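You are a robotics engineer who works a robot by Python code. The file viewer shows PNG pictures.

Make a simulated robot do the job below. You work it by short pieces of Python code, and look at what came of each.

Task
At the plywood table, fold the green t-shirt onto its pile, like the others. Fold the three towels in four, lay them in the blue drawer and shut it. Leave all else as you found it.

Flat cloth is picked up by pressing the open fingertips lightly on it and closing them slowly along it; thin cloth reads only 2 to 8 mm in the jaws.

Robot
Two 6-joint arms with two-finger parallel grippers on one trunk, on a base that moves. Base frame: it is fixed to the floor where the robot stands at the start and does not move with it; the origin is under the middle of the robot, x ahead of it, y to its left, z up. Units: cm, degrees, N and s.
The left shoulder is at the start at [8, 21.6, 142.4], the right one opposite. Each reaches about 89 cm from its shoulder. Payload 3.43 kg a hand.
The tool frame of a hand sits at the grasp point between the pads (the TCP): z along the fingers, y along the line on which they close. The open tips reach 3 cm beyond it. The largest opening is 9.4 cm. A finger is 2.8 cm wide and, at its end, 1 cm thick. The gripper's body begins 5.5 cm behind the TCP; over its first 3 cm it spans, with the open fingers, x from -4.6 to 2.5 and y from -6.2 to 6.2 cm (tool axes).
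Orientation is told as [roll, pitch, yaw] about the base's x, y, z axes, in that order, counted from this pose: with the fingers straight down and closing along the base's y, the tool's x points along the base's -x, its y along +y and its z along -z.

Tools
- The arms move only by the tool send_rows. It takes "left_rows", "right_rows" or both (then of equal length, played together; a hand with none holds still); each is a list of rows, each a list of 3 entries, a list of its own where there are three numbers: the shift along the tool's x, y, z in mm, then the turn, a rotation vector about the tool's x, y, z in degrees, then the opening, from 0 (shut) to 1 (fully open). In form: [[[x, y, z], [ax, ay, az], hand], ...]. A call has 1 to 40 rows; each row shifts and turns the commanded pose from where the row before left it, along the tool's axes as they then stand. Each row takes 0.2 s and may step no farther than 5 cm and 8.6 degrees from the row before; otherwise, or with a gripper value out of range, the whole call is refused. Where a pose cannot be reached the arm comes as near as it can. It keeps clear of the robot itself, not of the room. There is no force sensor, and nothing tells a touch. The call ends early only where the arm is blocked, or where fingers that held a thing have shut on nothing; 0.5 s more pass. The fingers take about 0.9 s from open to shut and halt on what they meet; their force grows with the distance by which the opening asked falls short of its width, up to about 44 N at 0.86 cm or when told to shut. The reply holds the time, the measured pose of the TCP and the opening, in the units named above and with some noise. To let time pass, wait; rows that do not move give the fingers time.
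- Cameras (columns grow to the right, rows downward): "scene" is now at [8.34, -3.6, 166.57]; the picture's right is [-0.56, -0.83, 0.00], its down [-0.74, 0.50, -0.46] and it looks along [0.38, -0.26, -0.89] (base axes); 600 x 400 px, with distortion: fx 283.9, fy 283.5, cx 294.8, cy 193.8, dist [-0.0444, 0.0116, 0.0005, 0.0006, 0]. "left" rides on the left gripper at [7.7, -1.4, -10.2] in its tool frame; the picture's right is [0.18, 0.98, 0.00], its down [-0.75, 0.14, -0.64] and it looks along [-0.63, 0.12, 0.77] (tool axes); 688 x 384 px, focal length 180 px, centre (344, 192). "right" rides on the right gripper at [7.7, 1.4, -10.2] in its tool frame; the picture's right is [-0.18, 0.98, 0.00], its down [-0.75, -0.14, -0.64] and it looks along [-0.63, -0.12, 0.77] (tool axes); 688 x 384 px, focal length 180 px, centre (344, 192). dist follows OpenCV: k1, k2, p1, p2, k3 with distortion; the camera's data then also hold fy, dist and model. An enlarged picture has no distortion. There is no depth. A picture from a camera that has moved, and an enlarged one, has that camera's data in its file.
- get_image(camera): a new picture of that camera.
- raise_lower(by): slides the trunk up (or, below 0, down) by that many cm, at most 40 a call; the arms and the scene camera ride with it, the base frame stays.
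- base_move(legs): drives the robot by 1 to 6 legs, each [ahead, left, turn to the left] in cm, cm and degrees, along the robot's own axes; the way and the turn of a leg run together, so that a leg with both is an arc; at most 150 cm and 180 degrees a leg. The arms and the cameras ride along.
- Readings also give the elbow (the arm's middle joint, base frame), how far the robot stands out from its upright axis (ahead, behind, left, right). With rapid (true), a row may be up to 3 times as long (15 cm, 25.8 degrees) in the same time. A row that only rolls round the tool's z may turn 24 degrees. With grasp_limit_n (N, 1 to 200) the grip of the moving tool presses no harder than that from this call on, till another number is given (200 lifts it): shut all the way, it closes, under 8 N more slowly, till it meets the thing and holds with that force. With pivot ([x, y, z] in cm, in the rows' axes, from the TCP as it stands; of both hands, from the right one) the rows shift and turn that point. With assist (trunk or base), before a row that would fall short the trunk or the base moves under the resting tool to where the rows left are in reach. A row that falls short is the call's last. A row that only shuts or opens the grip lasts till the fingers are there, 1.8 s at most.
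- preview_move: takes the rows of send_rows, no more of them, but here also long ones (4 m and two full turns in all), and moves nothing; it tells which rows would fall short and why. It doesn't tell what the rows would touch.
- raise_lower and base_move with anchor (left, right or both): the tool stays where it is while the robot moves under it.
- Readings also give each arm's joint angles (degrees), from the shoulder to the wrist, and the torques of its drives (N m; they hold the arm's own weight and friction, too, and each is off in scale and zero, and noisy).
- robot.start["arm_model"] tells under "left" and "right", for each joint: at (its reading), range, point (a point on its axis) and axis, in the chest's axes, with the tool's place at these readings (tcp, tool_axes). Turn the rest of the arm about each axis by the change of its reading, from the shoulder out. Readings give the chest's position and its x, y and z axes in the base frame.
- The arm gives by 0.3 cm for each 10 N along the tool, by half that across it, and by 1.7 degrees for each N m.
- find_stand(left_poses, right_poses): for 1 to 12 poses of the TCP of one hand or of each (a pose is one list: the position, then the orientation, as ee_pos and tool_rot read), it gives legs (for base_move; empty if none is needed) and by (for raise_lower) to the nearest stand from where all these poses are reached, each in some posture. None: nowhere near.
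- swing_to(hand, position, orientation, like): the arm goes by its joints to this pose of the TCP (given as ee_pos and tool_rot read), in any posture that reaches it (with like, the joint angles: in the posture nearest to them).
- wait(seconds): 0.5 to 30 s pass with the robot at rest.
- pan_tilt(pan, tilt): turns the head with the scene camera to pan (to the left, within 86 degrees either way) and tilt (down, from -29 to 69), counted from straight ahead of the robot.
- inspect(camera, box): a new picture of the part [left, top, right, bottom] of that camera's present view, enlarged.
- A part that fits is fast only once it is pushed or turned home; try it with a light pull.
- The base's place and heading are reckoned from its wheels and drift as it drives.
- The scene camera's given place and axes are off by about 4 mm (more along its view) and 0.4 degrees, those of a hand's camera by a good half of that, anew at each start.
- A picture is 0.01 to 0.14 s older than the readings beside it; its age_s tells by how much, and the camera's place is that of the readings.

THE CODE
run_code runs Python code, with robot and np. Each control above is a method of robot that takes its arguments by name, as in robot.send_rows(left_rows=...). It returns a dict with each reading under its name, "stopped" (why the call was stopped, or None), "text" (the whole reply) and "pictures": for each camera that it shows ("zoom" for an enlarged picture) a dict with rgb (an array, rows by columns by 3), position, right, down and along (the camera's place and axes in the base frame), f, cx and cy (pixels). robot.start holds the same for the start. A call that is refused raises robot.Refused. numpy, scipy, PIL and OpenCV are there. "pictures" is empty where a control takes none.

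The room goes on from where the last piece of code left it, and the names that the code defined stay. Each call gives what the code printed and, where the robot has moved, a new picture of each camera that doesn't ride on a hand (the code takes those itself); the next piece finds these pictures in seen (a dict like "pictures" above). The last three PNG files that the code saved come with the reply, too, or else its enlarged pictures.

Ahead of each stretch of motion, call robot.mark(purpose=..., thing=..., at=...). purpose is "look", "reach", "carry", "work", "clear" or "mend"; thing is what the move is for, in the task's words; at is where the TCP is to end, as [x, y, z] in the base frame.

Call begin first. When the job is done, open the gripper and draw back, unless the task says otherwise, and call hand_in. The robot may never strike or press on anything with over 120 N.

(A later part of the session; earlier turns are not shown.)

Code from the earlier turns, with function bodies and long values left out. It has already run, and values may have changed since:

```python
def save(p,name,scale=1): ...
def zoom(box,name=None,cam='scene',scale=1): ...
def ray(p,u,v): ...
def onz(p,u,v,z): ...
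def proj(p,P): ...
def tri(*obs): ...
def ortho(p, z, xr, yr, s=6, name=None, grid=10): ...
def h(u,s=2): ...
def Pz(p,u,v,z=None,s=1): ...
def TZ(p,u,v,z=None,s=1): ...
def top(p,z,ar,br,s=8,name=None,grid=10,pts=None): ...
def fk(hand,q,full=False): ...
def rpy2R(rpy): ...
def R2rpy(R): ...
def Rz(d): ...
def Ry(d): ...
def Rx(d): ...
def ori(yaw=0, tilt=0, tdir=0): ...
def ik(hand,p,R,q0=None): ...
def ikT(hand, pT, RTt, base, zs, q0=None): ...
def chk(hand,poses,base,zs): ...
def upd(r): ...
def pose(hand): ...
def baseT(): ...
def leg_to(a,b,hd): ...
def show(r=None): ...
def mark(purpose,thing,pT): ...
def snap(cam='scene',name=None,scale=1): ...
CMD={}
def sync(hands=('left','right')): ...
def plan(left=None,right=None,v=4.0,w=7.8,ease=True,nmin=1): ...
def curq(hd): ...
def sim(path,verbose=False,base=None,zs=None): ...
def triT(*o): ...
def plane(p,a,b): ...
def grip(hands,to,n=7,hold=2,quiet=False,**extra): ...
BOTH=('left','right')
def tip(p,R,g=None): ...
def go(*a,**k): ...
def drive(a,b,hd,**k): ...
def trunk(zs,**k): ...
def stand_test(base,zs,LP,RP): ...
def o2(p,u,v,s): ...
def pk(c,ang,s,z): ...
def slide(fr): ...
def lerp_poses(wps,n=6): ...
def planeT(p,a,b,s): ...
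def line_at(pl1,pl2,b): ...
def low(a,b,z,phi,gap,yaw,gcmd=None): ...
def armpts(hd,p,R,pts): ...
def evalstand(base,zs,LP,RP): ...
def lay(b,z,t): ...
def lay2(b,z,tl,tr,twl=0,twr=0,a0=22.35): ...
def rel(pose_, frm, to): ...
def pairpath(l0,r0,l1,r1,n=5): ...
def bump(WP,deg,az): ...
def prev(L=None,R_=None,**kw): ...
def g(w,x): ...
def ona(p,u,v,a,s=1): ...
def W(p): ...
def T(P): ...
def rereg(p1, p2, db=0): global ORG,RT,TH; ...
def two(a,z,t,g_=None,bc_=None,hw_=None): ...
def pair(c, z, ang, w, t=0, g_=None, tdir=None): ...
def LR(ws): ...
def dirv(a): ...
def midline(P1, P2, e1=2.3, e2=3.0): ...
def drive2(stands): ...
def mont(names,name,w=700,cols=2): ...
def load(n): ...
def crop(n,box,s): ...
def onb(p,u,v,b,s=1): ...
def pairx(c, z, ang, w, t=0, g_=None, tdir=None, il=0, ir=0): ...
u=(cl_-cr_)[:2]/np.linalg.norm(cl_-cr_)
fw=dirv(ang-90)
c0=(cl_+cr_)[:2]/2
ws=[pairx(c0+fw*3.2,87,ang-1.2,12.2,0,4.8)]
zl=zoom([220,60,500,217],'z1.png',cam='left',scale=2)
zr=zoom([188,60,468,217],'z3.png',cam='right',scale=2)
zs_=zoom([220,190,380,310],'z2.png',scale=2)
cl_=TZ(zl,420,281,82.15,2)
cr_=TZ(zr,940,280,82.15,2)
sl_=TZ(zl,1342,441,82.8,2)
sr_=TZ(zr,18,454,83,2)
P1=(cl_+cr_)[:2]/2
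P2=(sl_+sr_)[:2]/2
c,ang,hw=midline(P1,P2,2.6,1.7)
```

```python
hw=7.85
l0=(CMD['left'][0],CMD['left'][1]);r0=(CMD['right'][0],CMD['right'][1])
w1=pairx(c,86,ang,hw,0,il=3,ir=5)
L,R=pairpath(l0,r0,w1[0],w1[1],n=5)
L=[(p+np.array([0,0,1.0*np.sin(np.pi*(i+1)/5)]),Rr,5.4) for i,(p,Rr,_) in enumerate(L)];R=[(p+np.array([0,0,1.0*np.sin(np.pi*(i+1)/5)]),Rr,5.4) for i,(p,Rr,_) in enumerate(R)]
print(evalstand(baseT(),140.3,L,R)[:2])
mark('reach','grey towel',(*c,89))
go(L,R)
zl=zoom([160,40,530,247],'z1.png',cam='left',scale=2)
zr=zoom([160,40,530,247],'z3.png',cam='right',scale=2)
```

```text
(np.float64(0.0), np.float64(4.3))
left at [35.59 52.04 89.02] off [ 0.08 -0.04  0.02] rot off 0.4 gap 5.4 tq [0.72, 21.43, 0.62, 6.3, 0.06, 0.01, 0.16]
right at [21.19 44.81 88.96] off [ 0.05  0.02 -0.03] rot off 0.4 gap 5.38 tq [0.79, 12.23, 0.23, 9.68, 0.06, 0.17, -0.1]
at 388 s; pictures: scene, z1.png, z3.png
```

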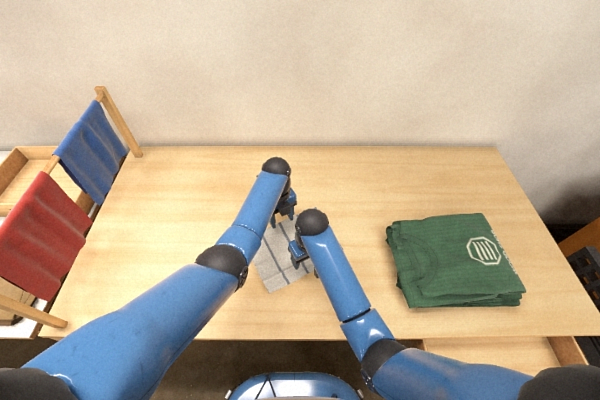

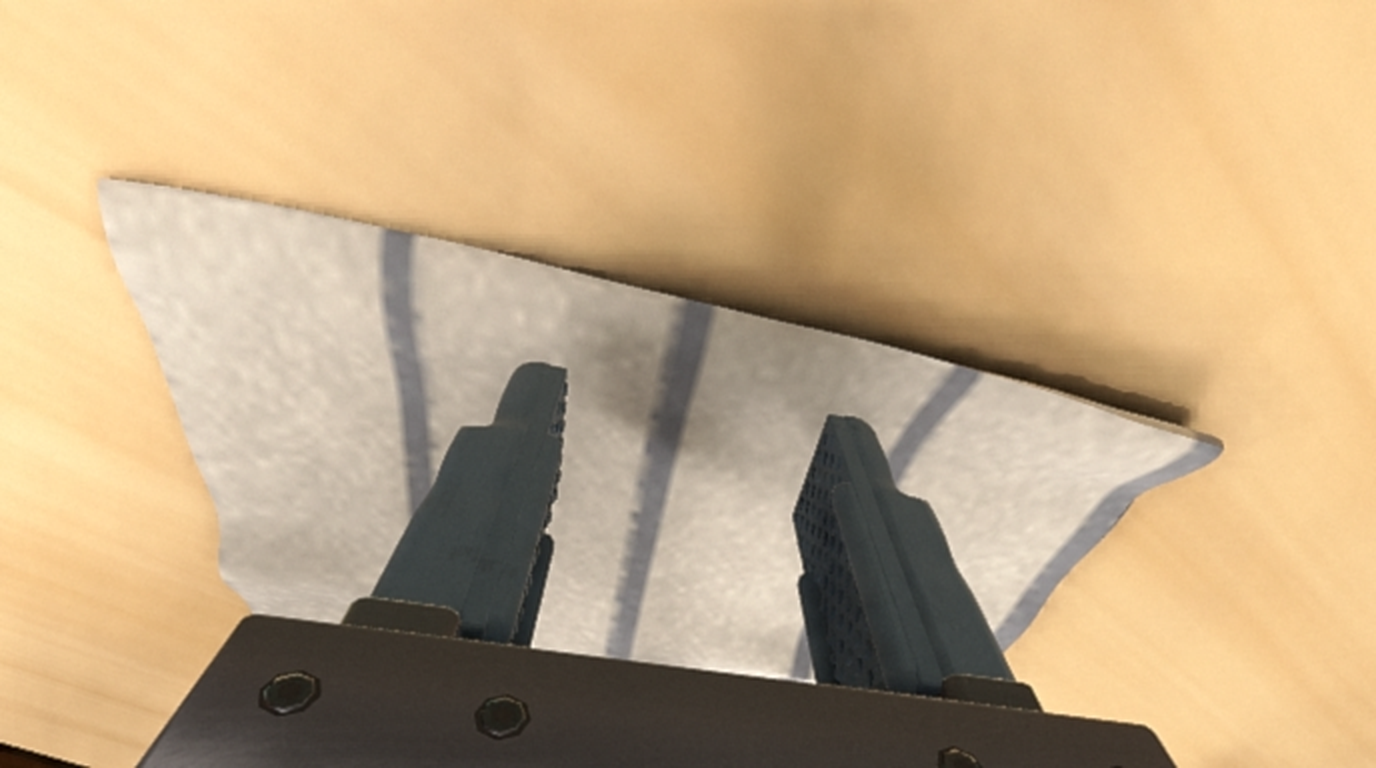

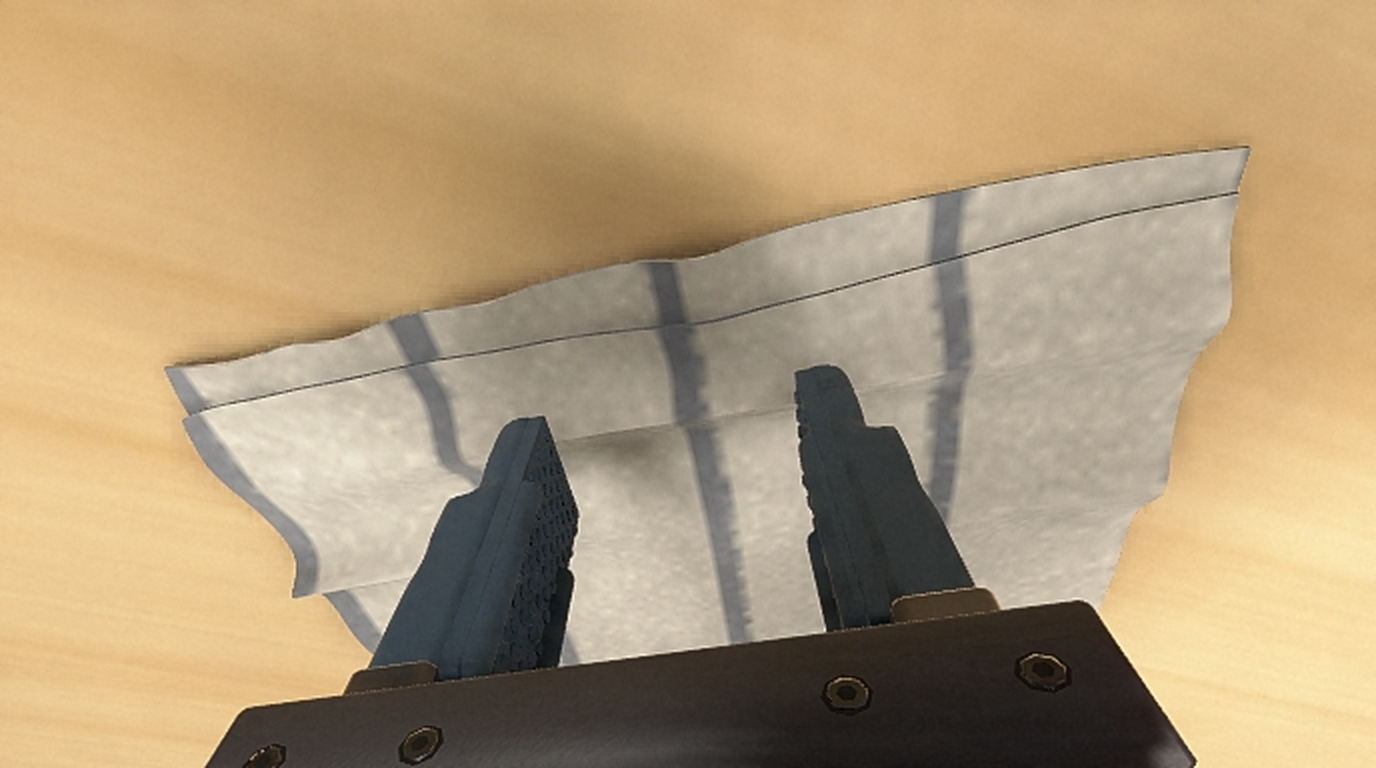

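```python
print(TZ(zl,698,302,82.9,2),TZ(zr,658,263,82.2,2),(TZ(zr,165,368,82.2,2)+TZ(zr,1249,147,82.2,2))/2,(TZ(zl,100,180,82.6,2)+TZ(zl,1222,445,83,2))/2)
ws=[pairx(c,83.2,ang,hw,0,5.4,il=3,ir=4),pairx(c,82.02,ang,hw,0,5.4,il=3,ir=4)]
mark('reach','grey towel',(*c,85))
go(*LR(ws),v=[2.5,1.0])
grip(BOTH,0,n=10,hold=1)
zl=zoom([160,40,530,247],'z1.png',cam='left',scale=2)
zr=zoom([160,40,530,247],'z3.png',cam='right',scale=2)
```

```text
[37.4 53.  82.9] [18.9 43.6 82.2] [19.05 43.55 82.2 ] [37.35 52.05 82.8 ]
left at [35.54 52.1  85.22] off [0.02 0.03 0.2 ] rot off 0.3 gap 5.4 tq [0.65, 19.74, 0.65, 5.64, 0.0, -0.21, 0.13]
right at [21.28 44.84 85.33] off [0.09 0.04 0.32] rot off 0.4 gap 5.38 tq [0.24, 9.38, 0.22, 4.69, 0.13, 0.73, -0.09]
{'left': (0.8, array([0.07, 0.  , 0.27])), 'right': (1.0, array([0.08, 0.13, 0.32]))} t 393.9
at 394 s; pictures: scene, z1.png, z3.png
```

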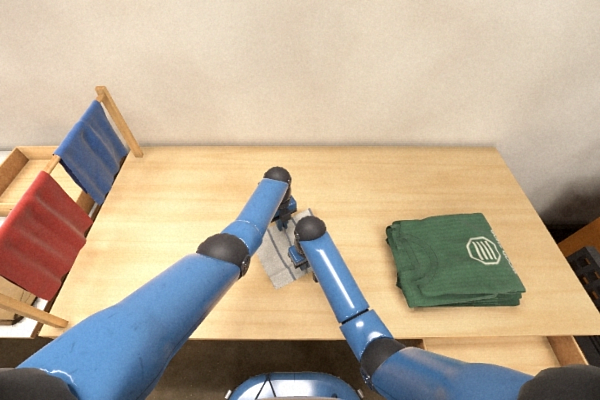

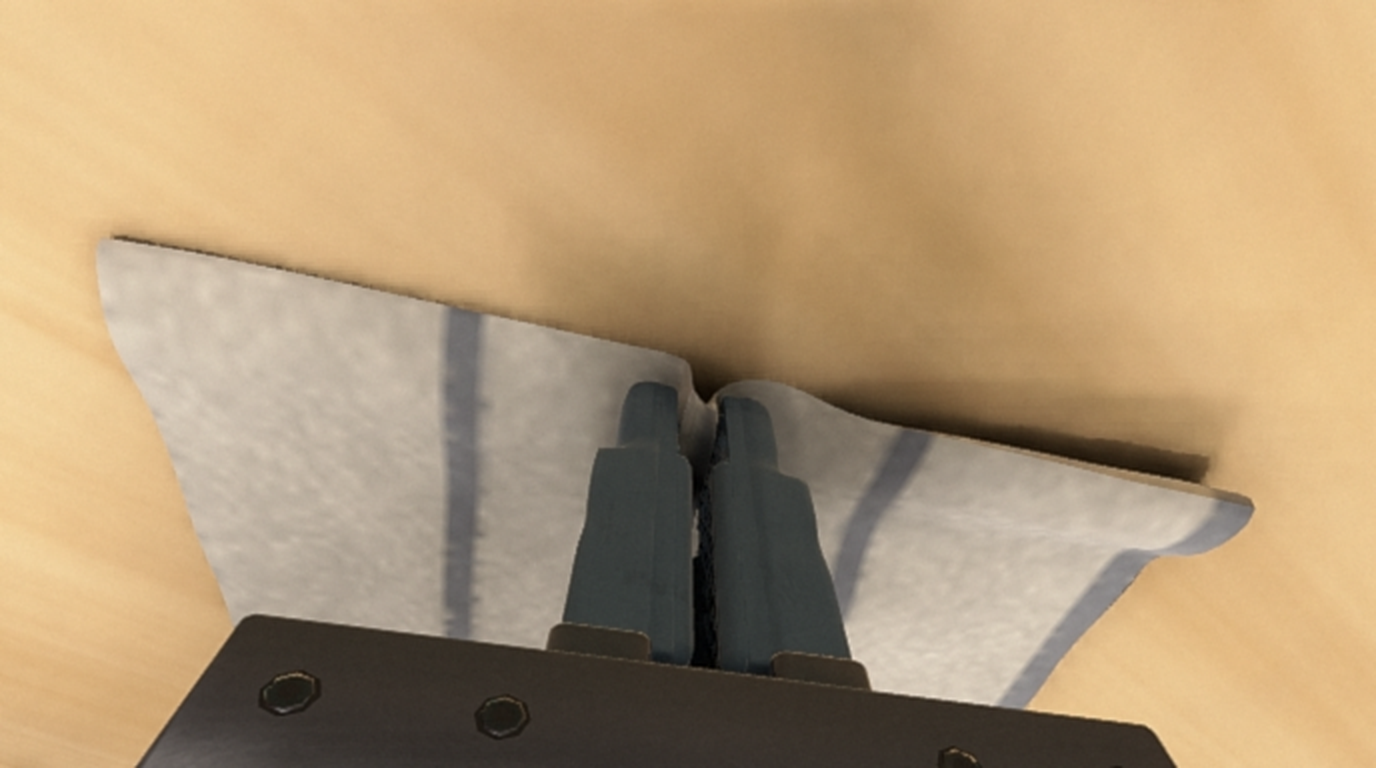

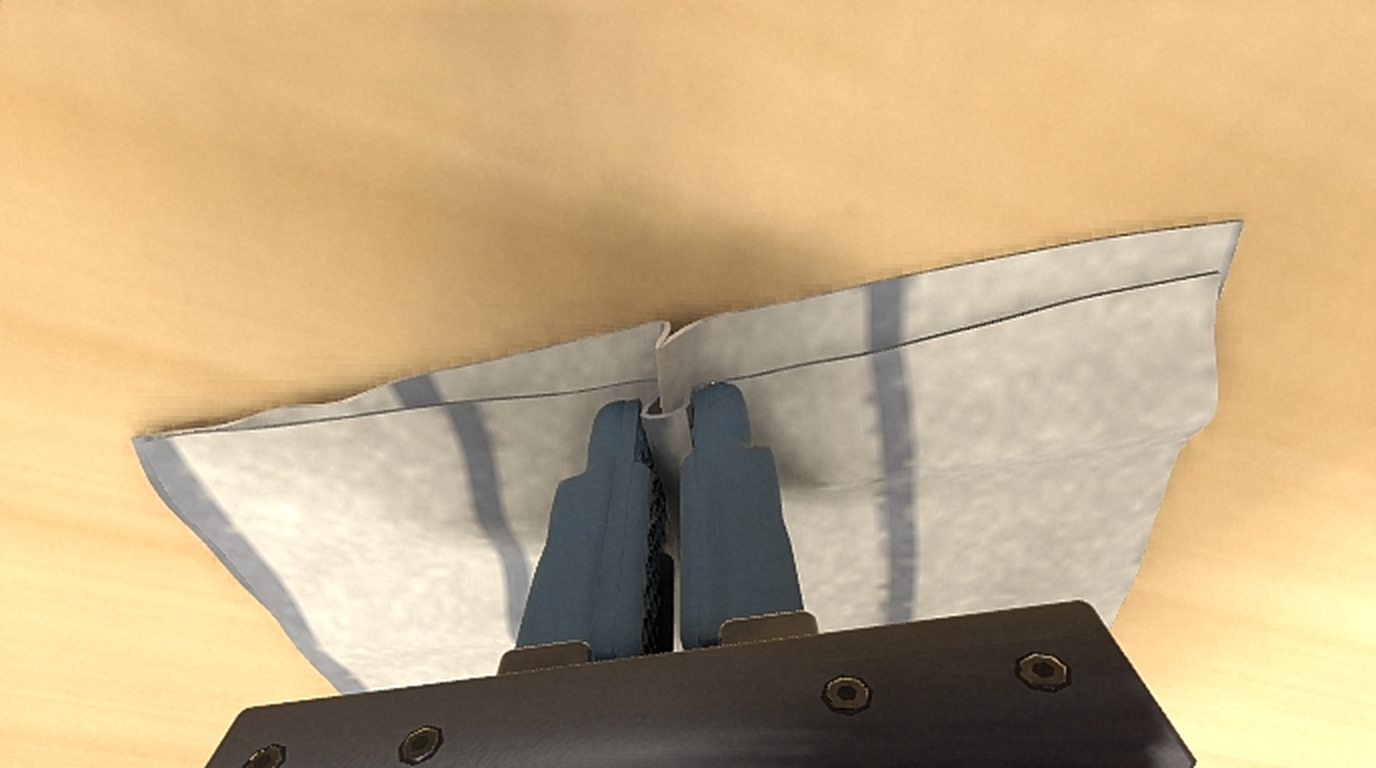

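```python
ws=[pairx(c,88,ang+1,hw,0,il=3,ir=4),pairx(c+(-1,0),95,ang+8,hw,3,il=3,ir=4),pairx((22,48),97,55,hw,9,il=2,ir=2),pairx((16,48),97,75,hw,15,il=1,ir=1),pairx((12,48),96.5,89.1,hw,20,il=1,ir=1)]
print(evalstand(baseT(),140.3,*LR(ws)))
mark('carry','grey towel',(12,48,99))
go(*LR(ws),v=3.2)
zl=zoom([200,60,490,222],'z1.png',cam='left',scale=2)
zr=zoom([200,60,490,222],'z3.png',cam='right',scale=2)
zs_=zoom([235,225,365,312],'z2.png',scale=2)
```

```text
(np.float64(1.3), np.float64(4.2), [array([ -17.,   39.,   53.,    2.,  -94., -135.,  -25.,   12.,   95.,
          0., -103.,   -4.]), array([ -15.,   34.,   74.,    4., -107., -127.,  -25.,   14.,  106.,
         -2., -115.,  -12.]), array([ -16.,   19.,  102.,    5., -113., -106.,  -27.,    6.,  117.,
         -8., -115.,  -33.]), array([ -21.,    2.,  123.,   -1., -111.,  -83.,  -30.,   -1.,  127.,
        -10., -114.,  -52.]), array([ -30.,   -9.,  133.,   -9., -106.,  -64.,  -31.,   -9.,  133.,
        -10., -106.,  -63.])])
Traceback (most recent call last):
  File "code148", line 4, in <module>
    go(*LR(ws),v=3.2)
    ~~^^^^^^^^^^^^^^^
  File "code19", line 7, in go
    with contextlib.redirect_stdout(buf): r=_go2(*a,**k)
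                                            ~~~~^^^^^^^^
  File "code17", line 13, in go
    if 'every row is in reach' not in t and not force: raise RuntimeError('preview: '+t)
                                                       ^^^^^^^^^^^^^^^^^^^^^^^^^^^^^^^^^
RuntimeError: preview: right hand would fall short: row 6, 7 (row 6: joint 5 at its end (1 is at the shoulder); short by 1.8 cm and 7.0 degrees; another posture of the arm reaches the last pose; with assist the robot looks for a place from which the rows are in reach)
at 394 s; pictures: scene
```

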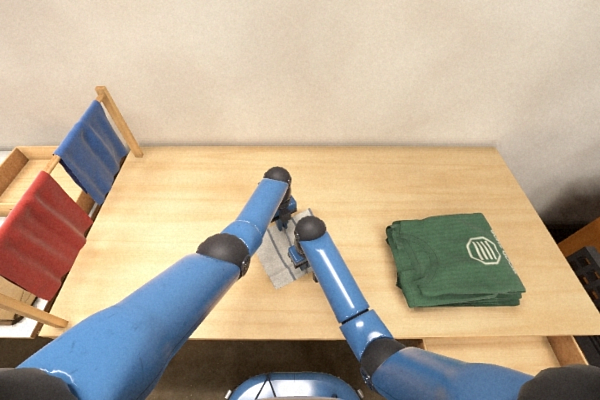

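```python
ws=[pairx(c,88,ang+1,hw,1,tdir=0,il=3,ir=4),pairx(c+(-1,0),94.5,ang+8,hw,6,tdir=0,il=3,ir=4),pairx((22,48),96,55,hw,12,tdir=0,il=2,ir=2),pairx((16,48),96.5,75,hw,16,tdir=0,il=1,ir=1),pairx((12,48),96.5,89.1,hw,18,tdir=0,il=1,ir=1)]
print(evalstand(baseT(),140.3,*LR(ws))[:2])
mark('carry','grey towel',(12,48,99))
go(*LR(ws),v=3.2)
zl=zoom([200,60,490,222],'z1.png',cam='left',scale=2)
zr=zoom([200,60,490,222],'z3.png',cam='right',scale=2)
zs_=zoom([235,225,365,312],'z2.png',scale=2)
```

```text
(np.float64(0.0), np.float64(4.2))
left at [11.28 55.93 99.39] off [0.09 0.03 0.04] rot off 0.3 gap 0.35 tq [1.32, 7.4, 0.53, 6.03, -0.1, 0.22, 0.11]
right at [11.03 40.12 99.31] off [ 0.08  0.02 -0.04] rot off 0.4 gap 0.95 tq [0.74, 6.33, 0.29, 8.42, -0.11, 0.38, 0.03]
at 398 s; pictures: scene, z1.png, z3.png, z2.png
```

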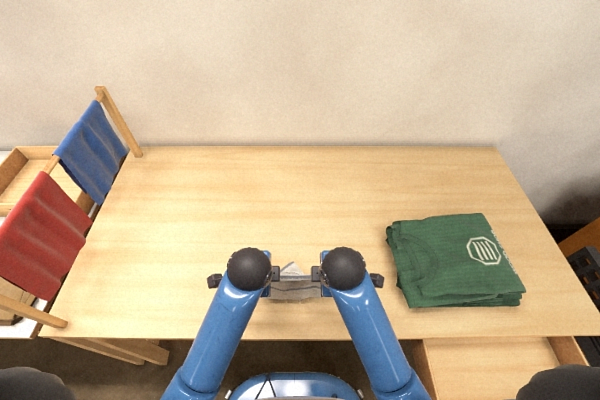

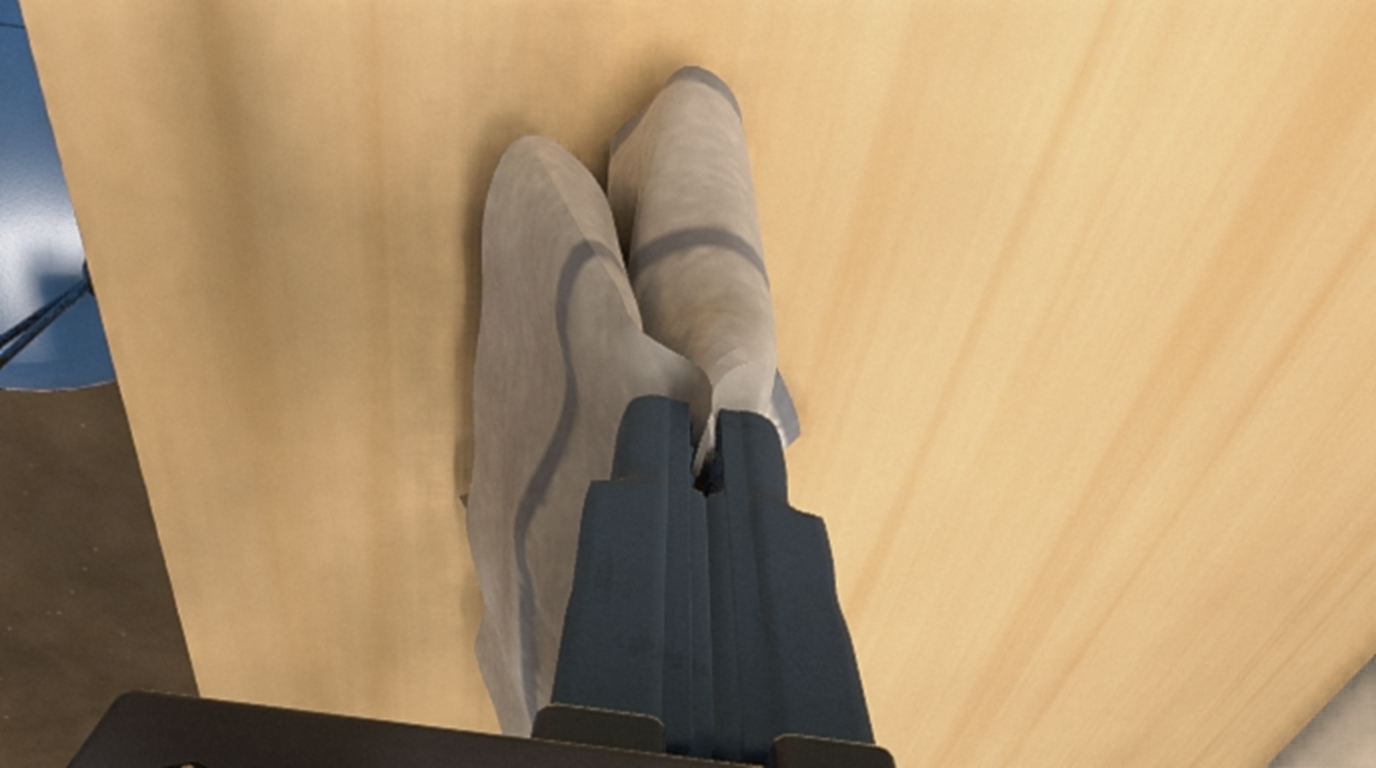

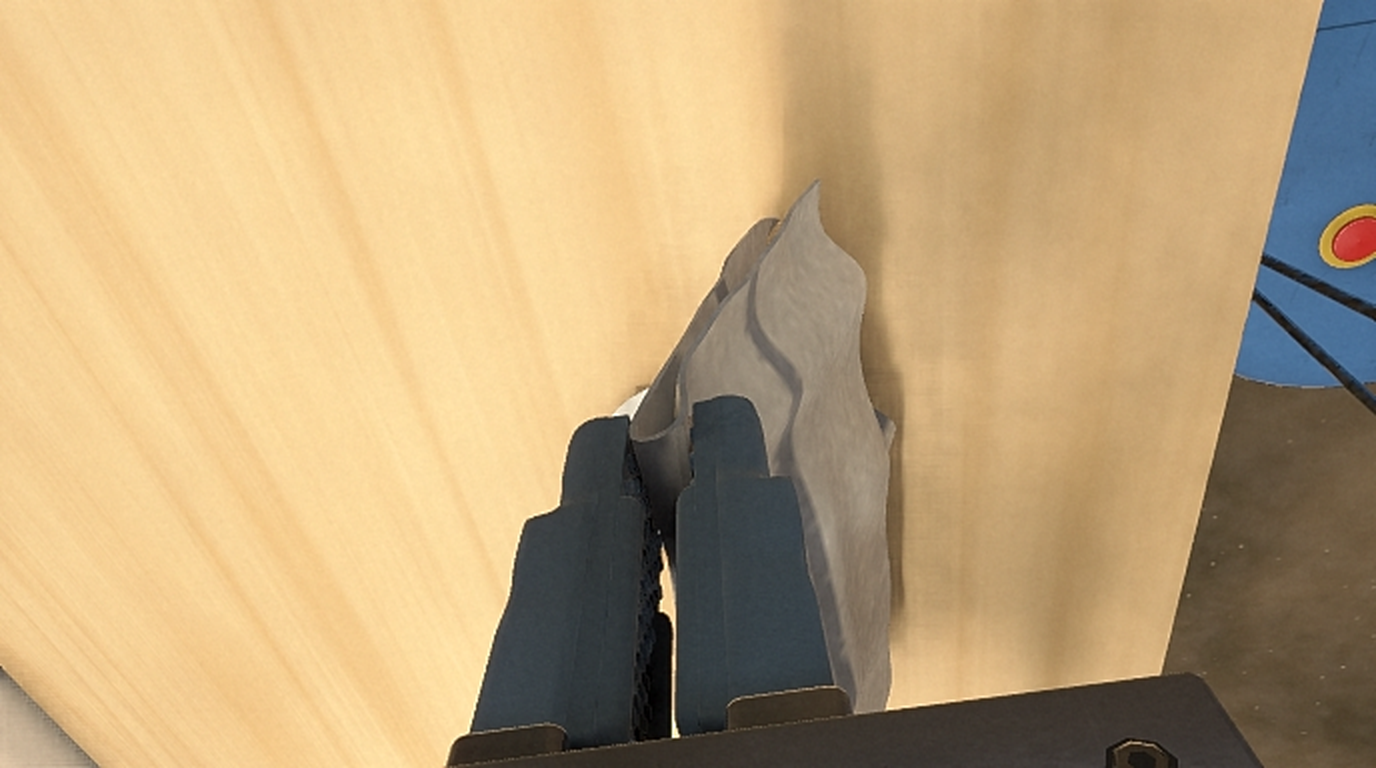

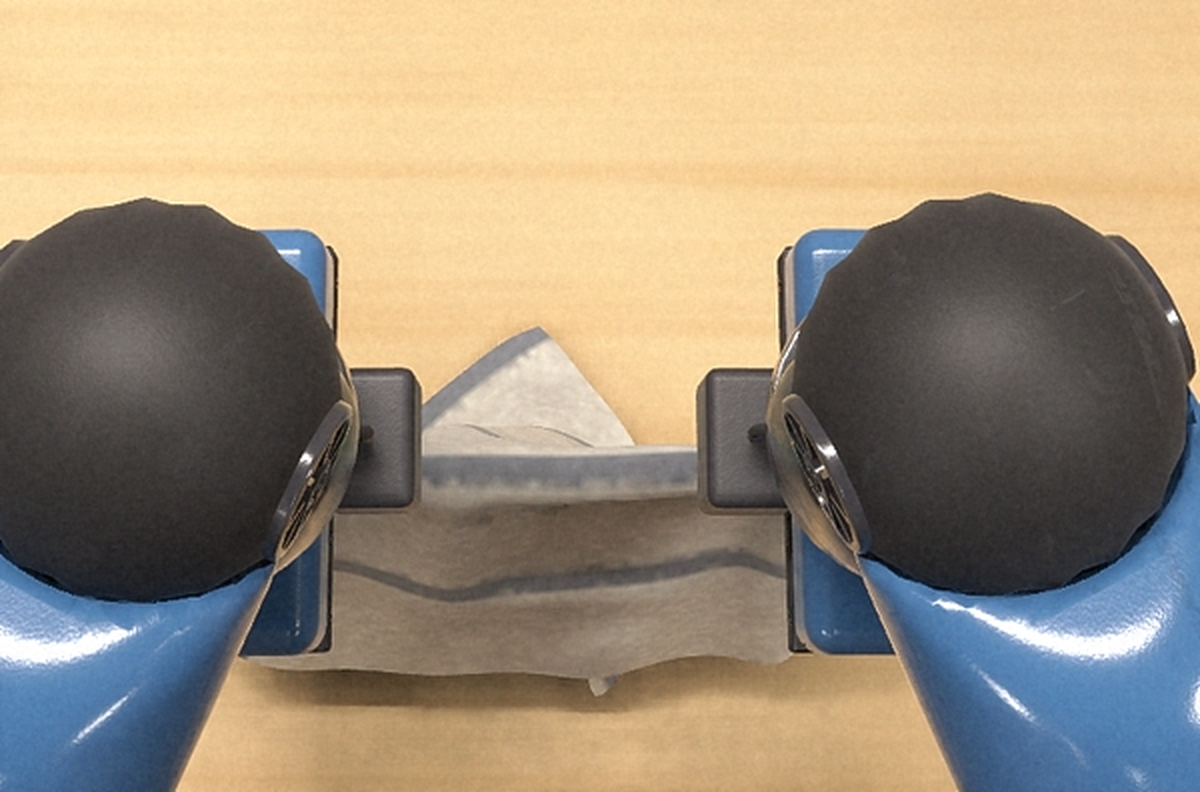

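```python
print('far corner',triT(o2(zs_,540,327,2),o2(zl,800,436,2)),TZ(zs_,540,327,82.2,2))
print('hem dir',TZ(zs_,632,443,82.2,2),'side dir',TZ(zs_,425,405,82.2,2))
print('near corner',triT(o2(zs_,597,694,2),o2(zl,459,497,2)),triT(o2(zl,459,497,2),o2(zr,895,425,2)))
print('near spine end',onb(zl,525,137,57.5,2),'far spine end',onb(zl,692,67,58,2))
print('upper corners',onb(zr,818,180,38.8,2),onb(zr,770,220,39.5,2))
z1=zoom([290,95,410,162],'z1.png',cam='right',scale=2)
z2=zoom([270,245,325,305],'z2.png',scale=2)
```

```text
far corner (array([22.67, 48.6 , 82.17]), [0.27, 0.27]) [22.4 48.5 82.2]
hem dir [18.1 45.4 82.2] side dir [19.5 52.5 82.2]
near corner (array([ 9.78, 46.79, 82.89]), [0.21, 0.21]) (array([10.11, 46.7 , 82.94]), [0.14, 0.14])
near spine end [12.1 57.5 80.5] far spine end [21.6 58.  67.3]
upper corners [11.8 38.8 83.8] [13.1 39.5 84.4]
at 398 s; pictures: z1.png, z2.png
```

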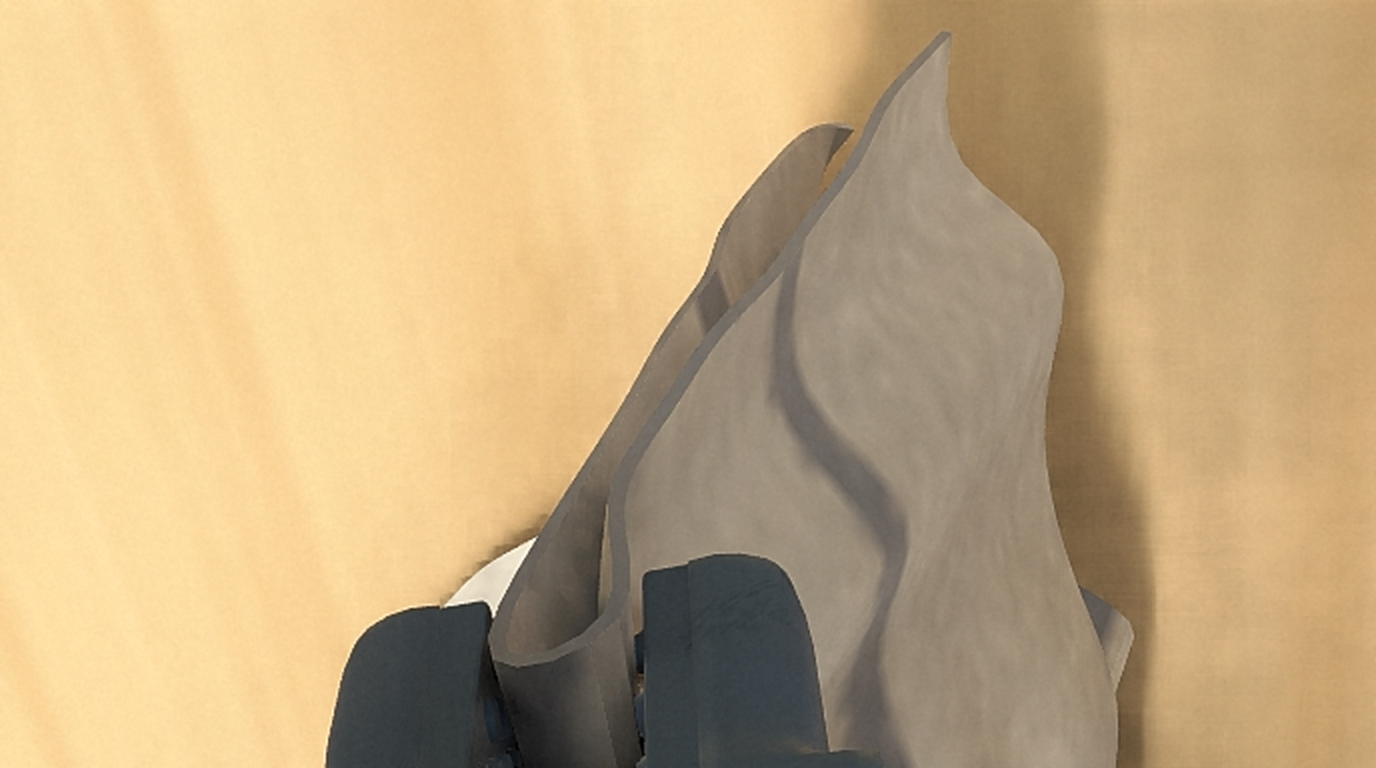

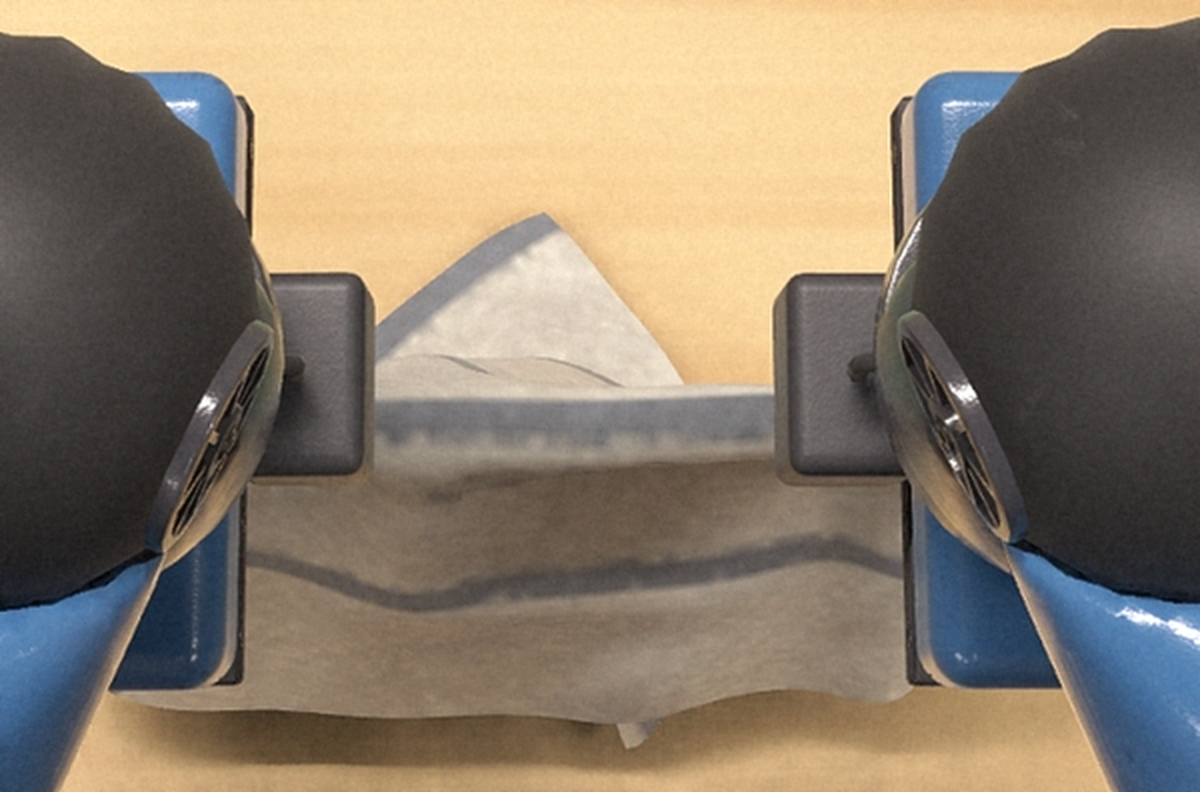

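```python
mark('mend','grey towel',(24,56,107))
ws=[pairx((13,48),94,89.1,hw,14,tdir=0,il=1,ir=1)]
grip(['left'],3.5,n=3,hold=0,quiet=True)
L=[tip((11,62,100),ori(-92,20),4.4),tip((10,72,99),ori(-100,18),4.4),tip((10,77,96),ori(-105,14),4.4)]
R=[tip((13,41,101),ori(92,22)),tip((19,48,106),ori(100,28,10)),tip((26,57,103),ori(112,28,25))]
print(evalstand(baseT(),140.3,L,R)[:2])
go(L,R,v=3.2)
zs_=zoom([215,190,375,325],'z2.png',scale=2)
zl=snap('left','z1.png',2)
zr=snap('right','z3.png',2)
```

```text
(np.float64(0.0), np.float64(11.8))
left at [ 9.31 76.98 98.9 ] off [ 0.04 -0.02 -0.01] rot off 0.2 gap 4.45 tq [1.07, 4.79, 0.67, 6.36, 0.11, 0.34, 0.18]
right at [ 24.85  56.5  105.61] off [ 0.13  0.09 -0.04] rot off 0.3 gap 0.93 tq [0.16, 15.52, 0.27, 8.86, -0.09, 0.85, 0.03]
at 403 s; pictures: scene, z2.png, z1.png, z3.png
```

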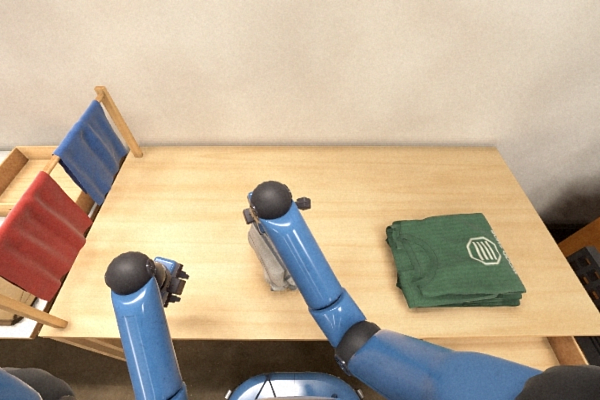

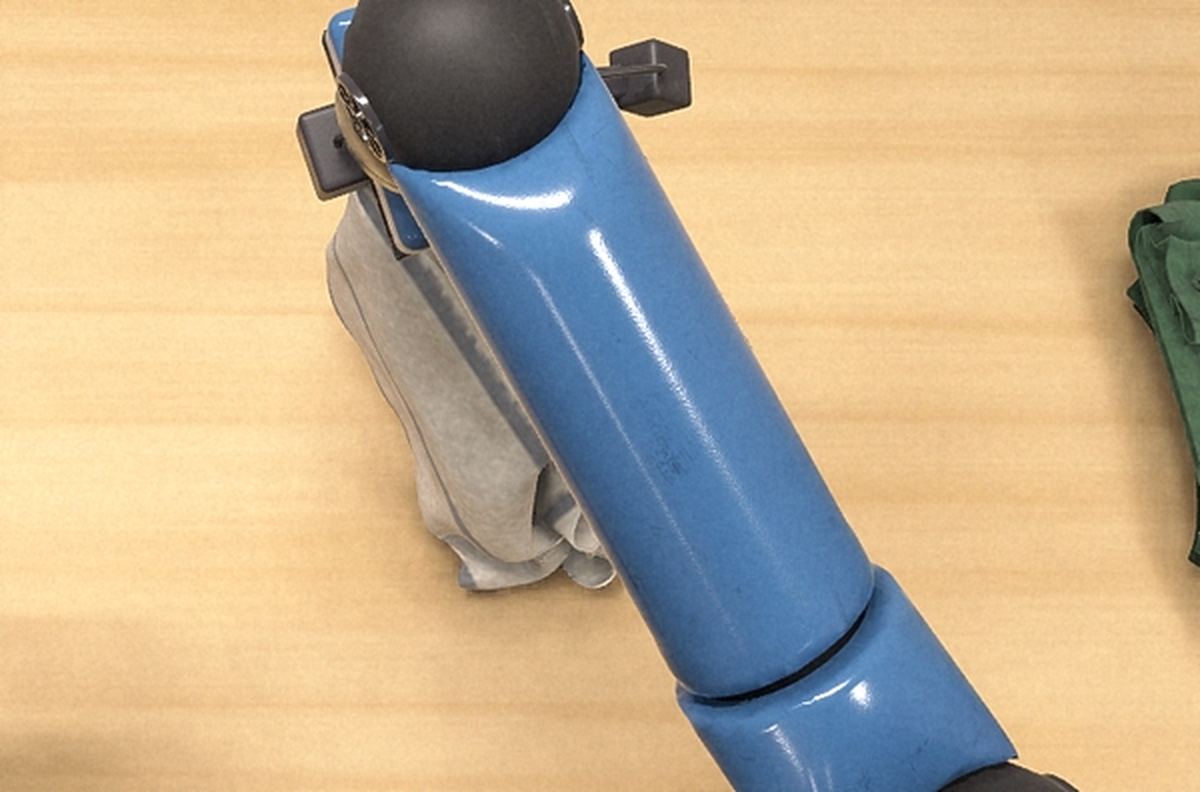

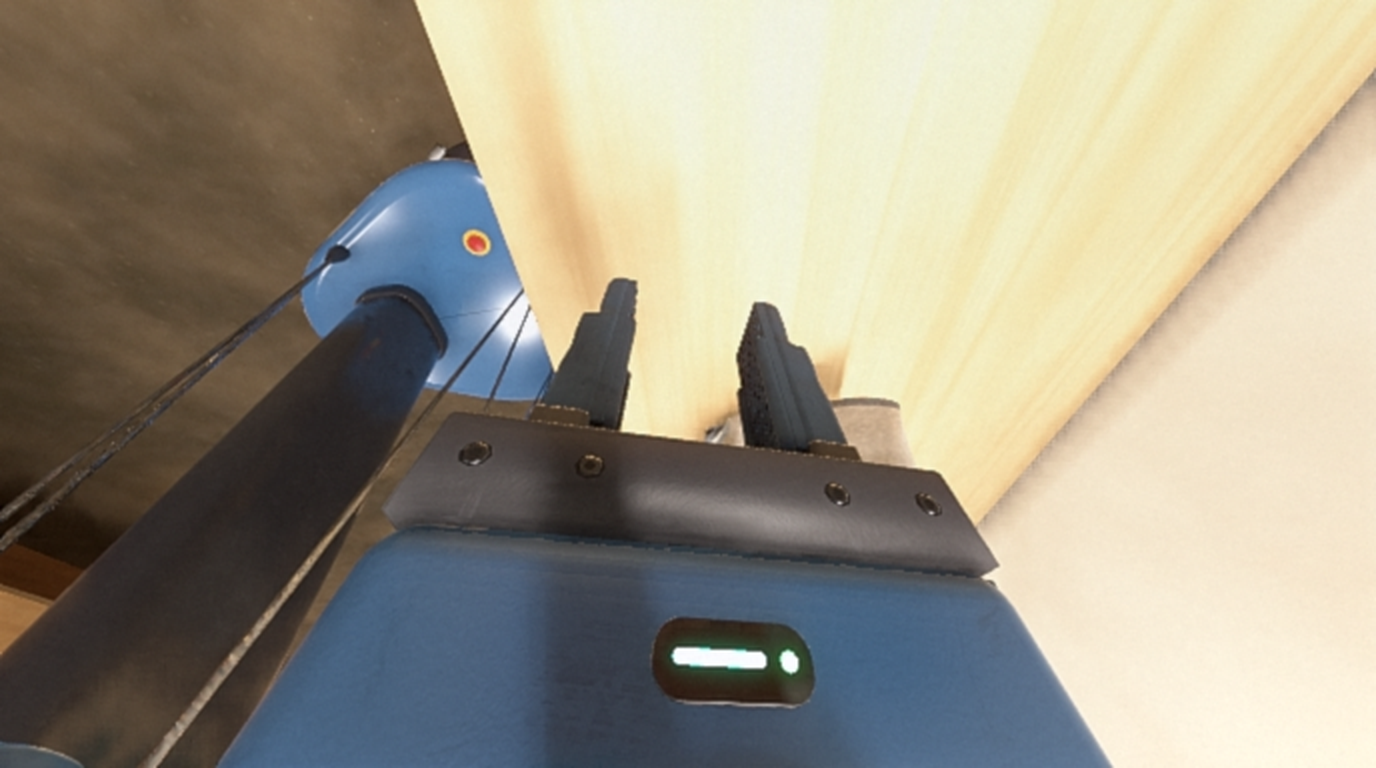

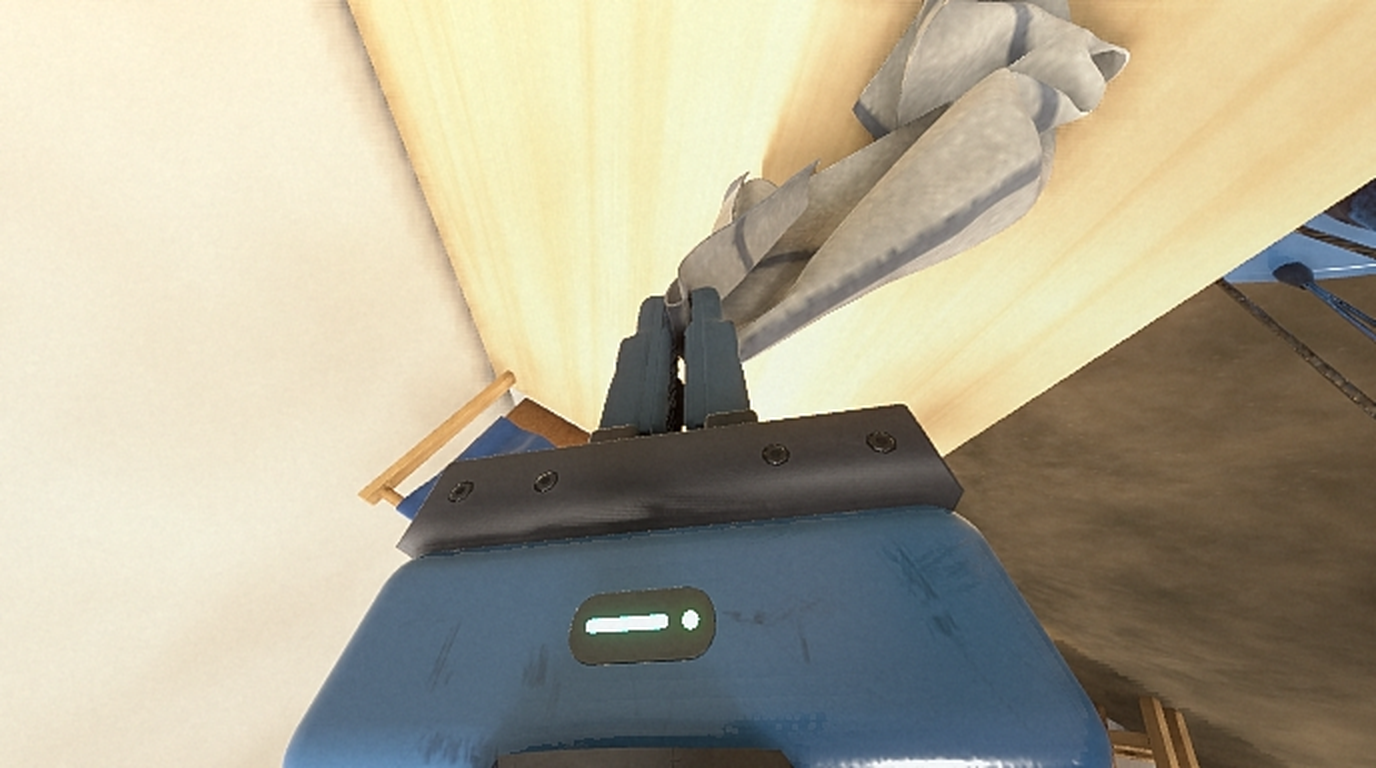

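```python
z1=zoom([310,60,450,190],'z1.png',cam='right',scale=2)
z2=zoom([410,0,590,100],'z2.png',cam='right',scale=2)
z3=zoom([330,170,480,254],'z3.png',cam='left',scale=2)
print(T(z1['position']),T(z3['position']))
```

```text
[ 22.25280162  46.94208345 113.82      ] [  7.50780306  84.71280647 108.84      ]
at 403 s; pictures: z1.png, z2.png, z3.png
```

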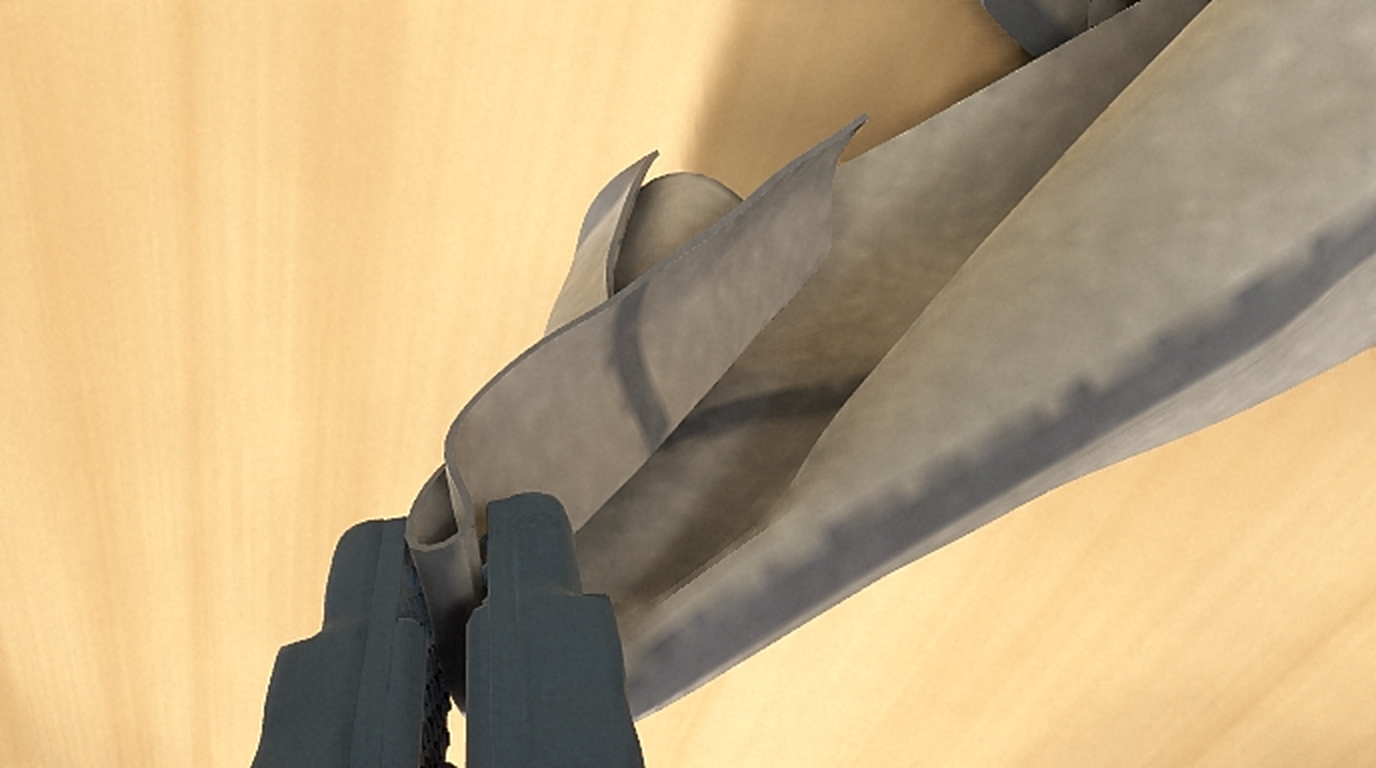

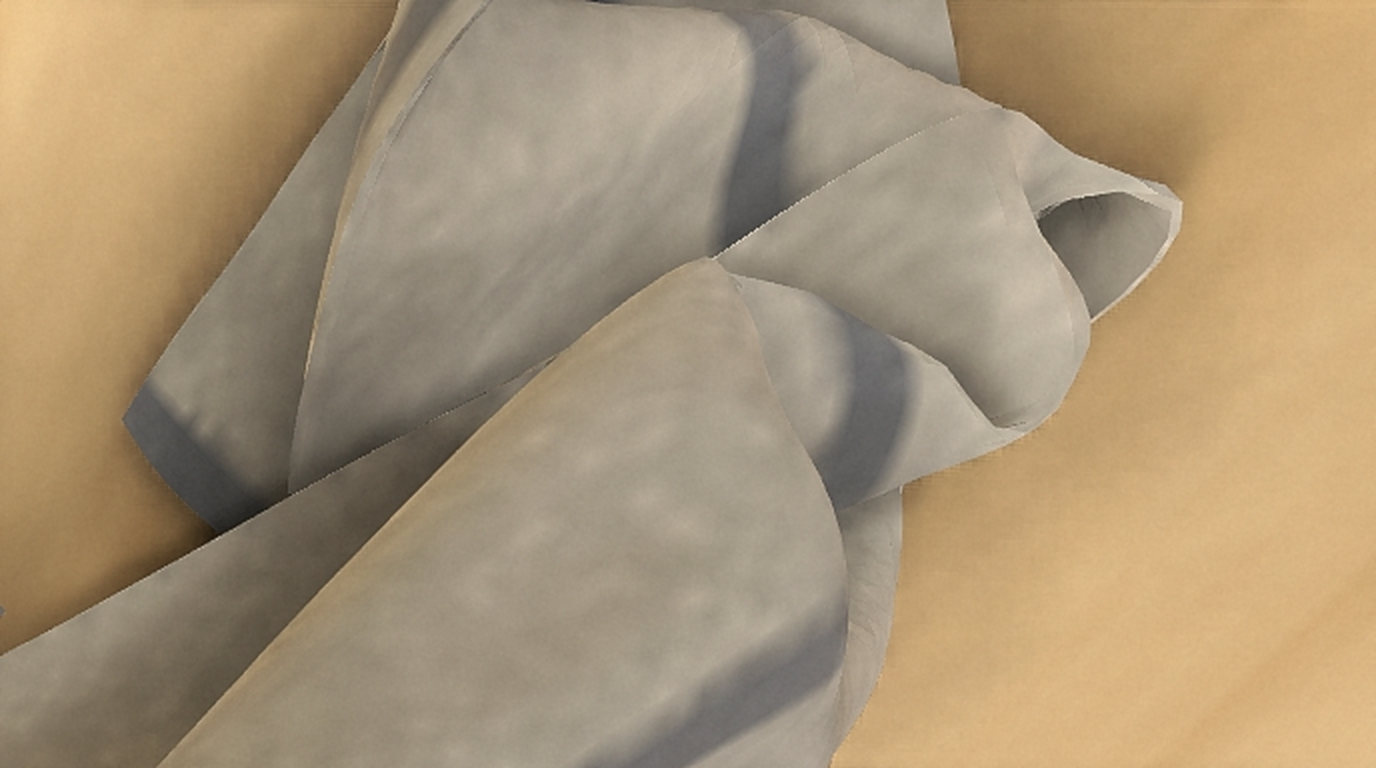

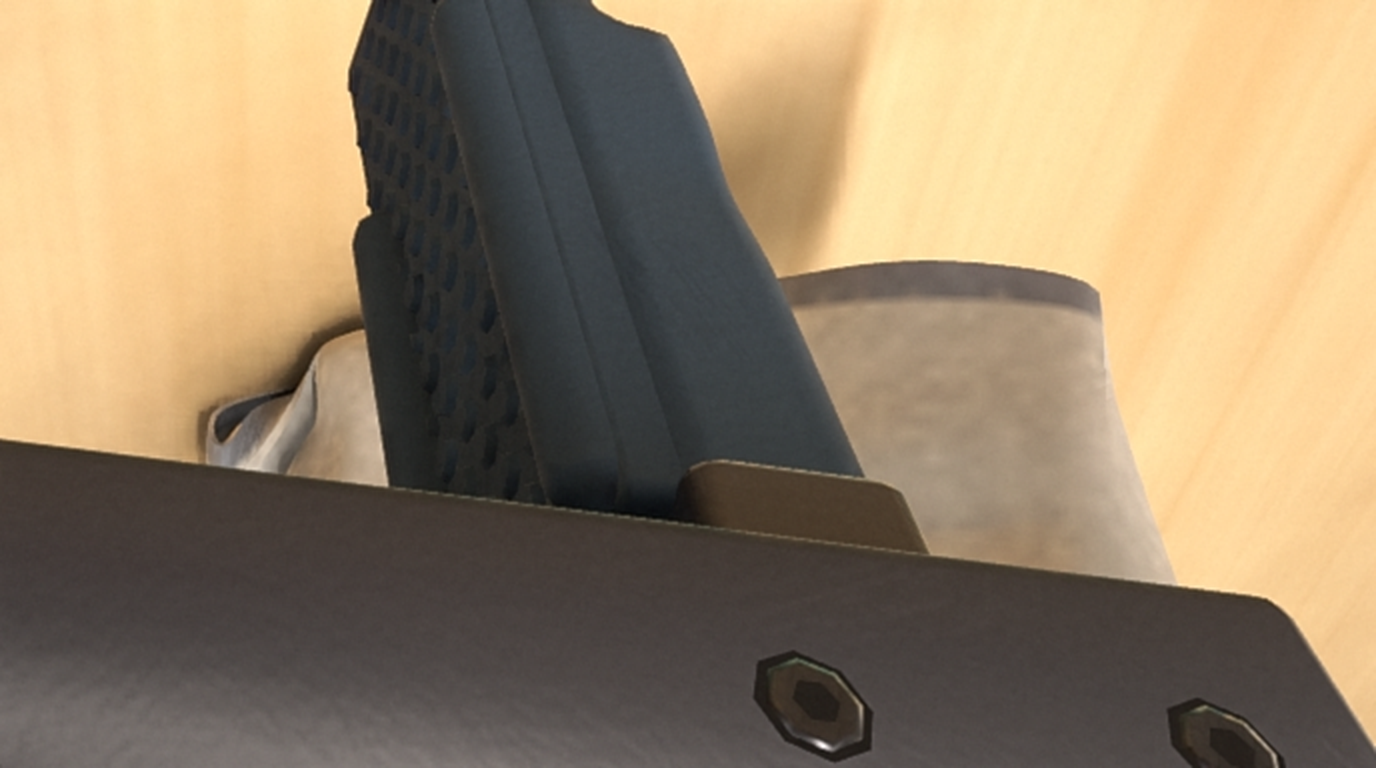

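```python
L=[tip((9,83,97),ori(-105,14),4.4),tip((8,89,98),ori(-105,14),4.4),tip((8,91,98),ori(-105,14),4.4)]
R=[tip((28,62,96),ori(106,28,40)),tip((28.5,69,89.5),ori(100,30,50)),tip((28,74,85),ori(95,30,55))]
print(evalstand(baseT(),140.3,L,R))
mark('mend','grey towel',R[-1][0])
go(L,R,v=3.0)
zr=zoom([200,0,560,202],'z3.png',cam='right',scale=2)
```

```text
(np.float64(0.9), np.float64(20.4), [array([  32.,  -10.,  136.,    8., -114., -132.,  -37.,   22.,   91.,
          2.,  -84.,  -70.]), array([  43.,   -6.,  133.,   11., -115., -142.,  -41.,   27.,   69.,
          6.,  -67.,  -61.]), array([  46.,   -4.,  131.,   11., -115., -145.,  -44.,   35.,   48.,
          7.,  -54.,  -55.])])
Traceback (most recent call last):
  File "code153", line 5, in <module>
    go(L,R,v=3.0)
    ~~^^^^^^^^^^^
  File "code19", line 7, in go
    with contextlib.redirect_stdout(buf): r=_go2(*a,**k)
                                            ~~~~^^^^^^^^
  File "code17", line 13, in go
    if 'every row is in reach' not in t and not force: raise RuntimeError('preview: '+t)
                                                       ^^^^^^^^^^^^^^^^^^^^^^^^^^^^^^^^^
RuntimeError: preview: left hand would fall short: row 6, 9 (row 6: joint 5 at its end (1 is at the shoulder); short by 2.0 cm and 0.0 degrees; the last pose is in reach with the trunk moved by 5.0 cm; with assist the robot looks for a place from which the rows are in reach)
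at 403 s; pictures: scene
```

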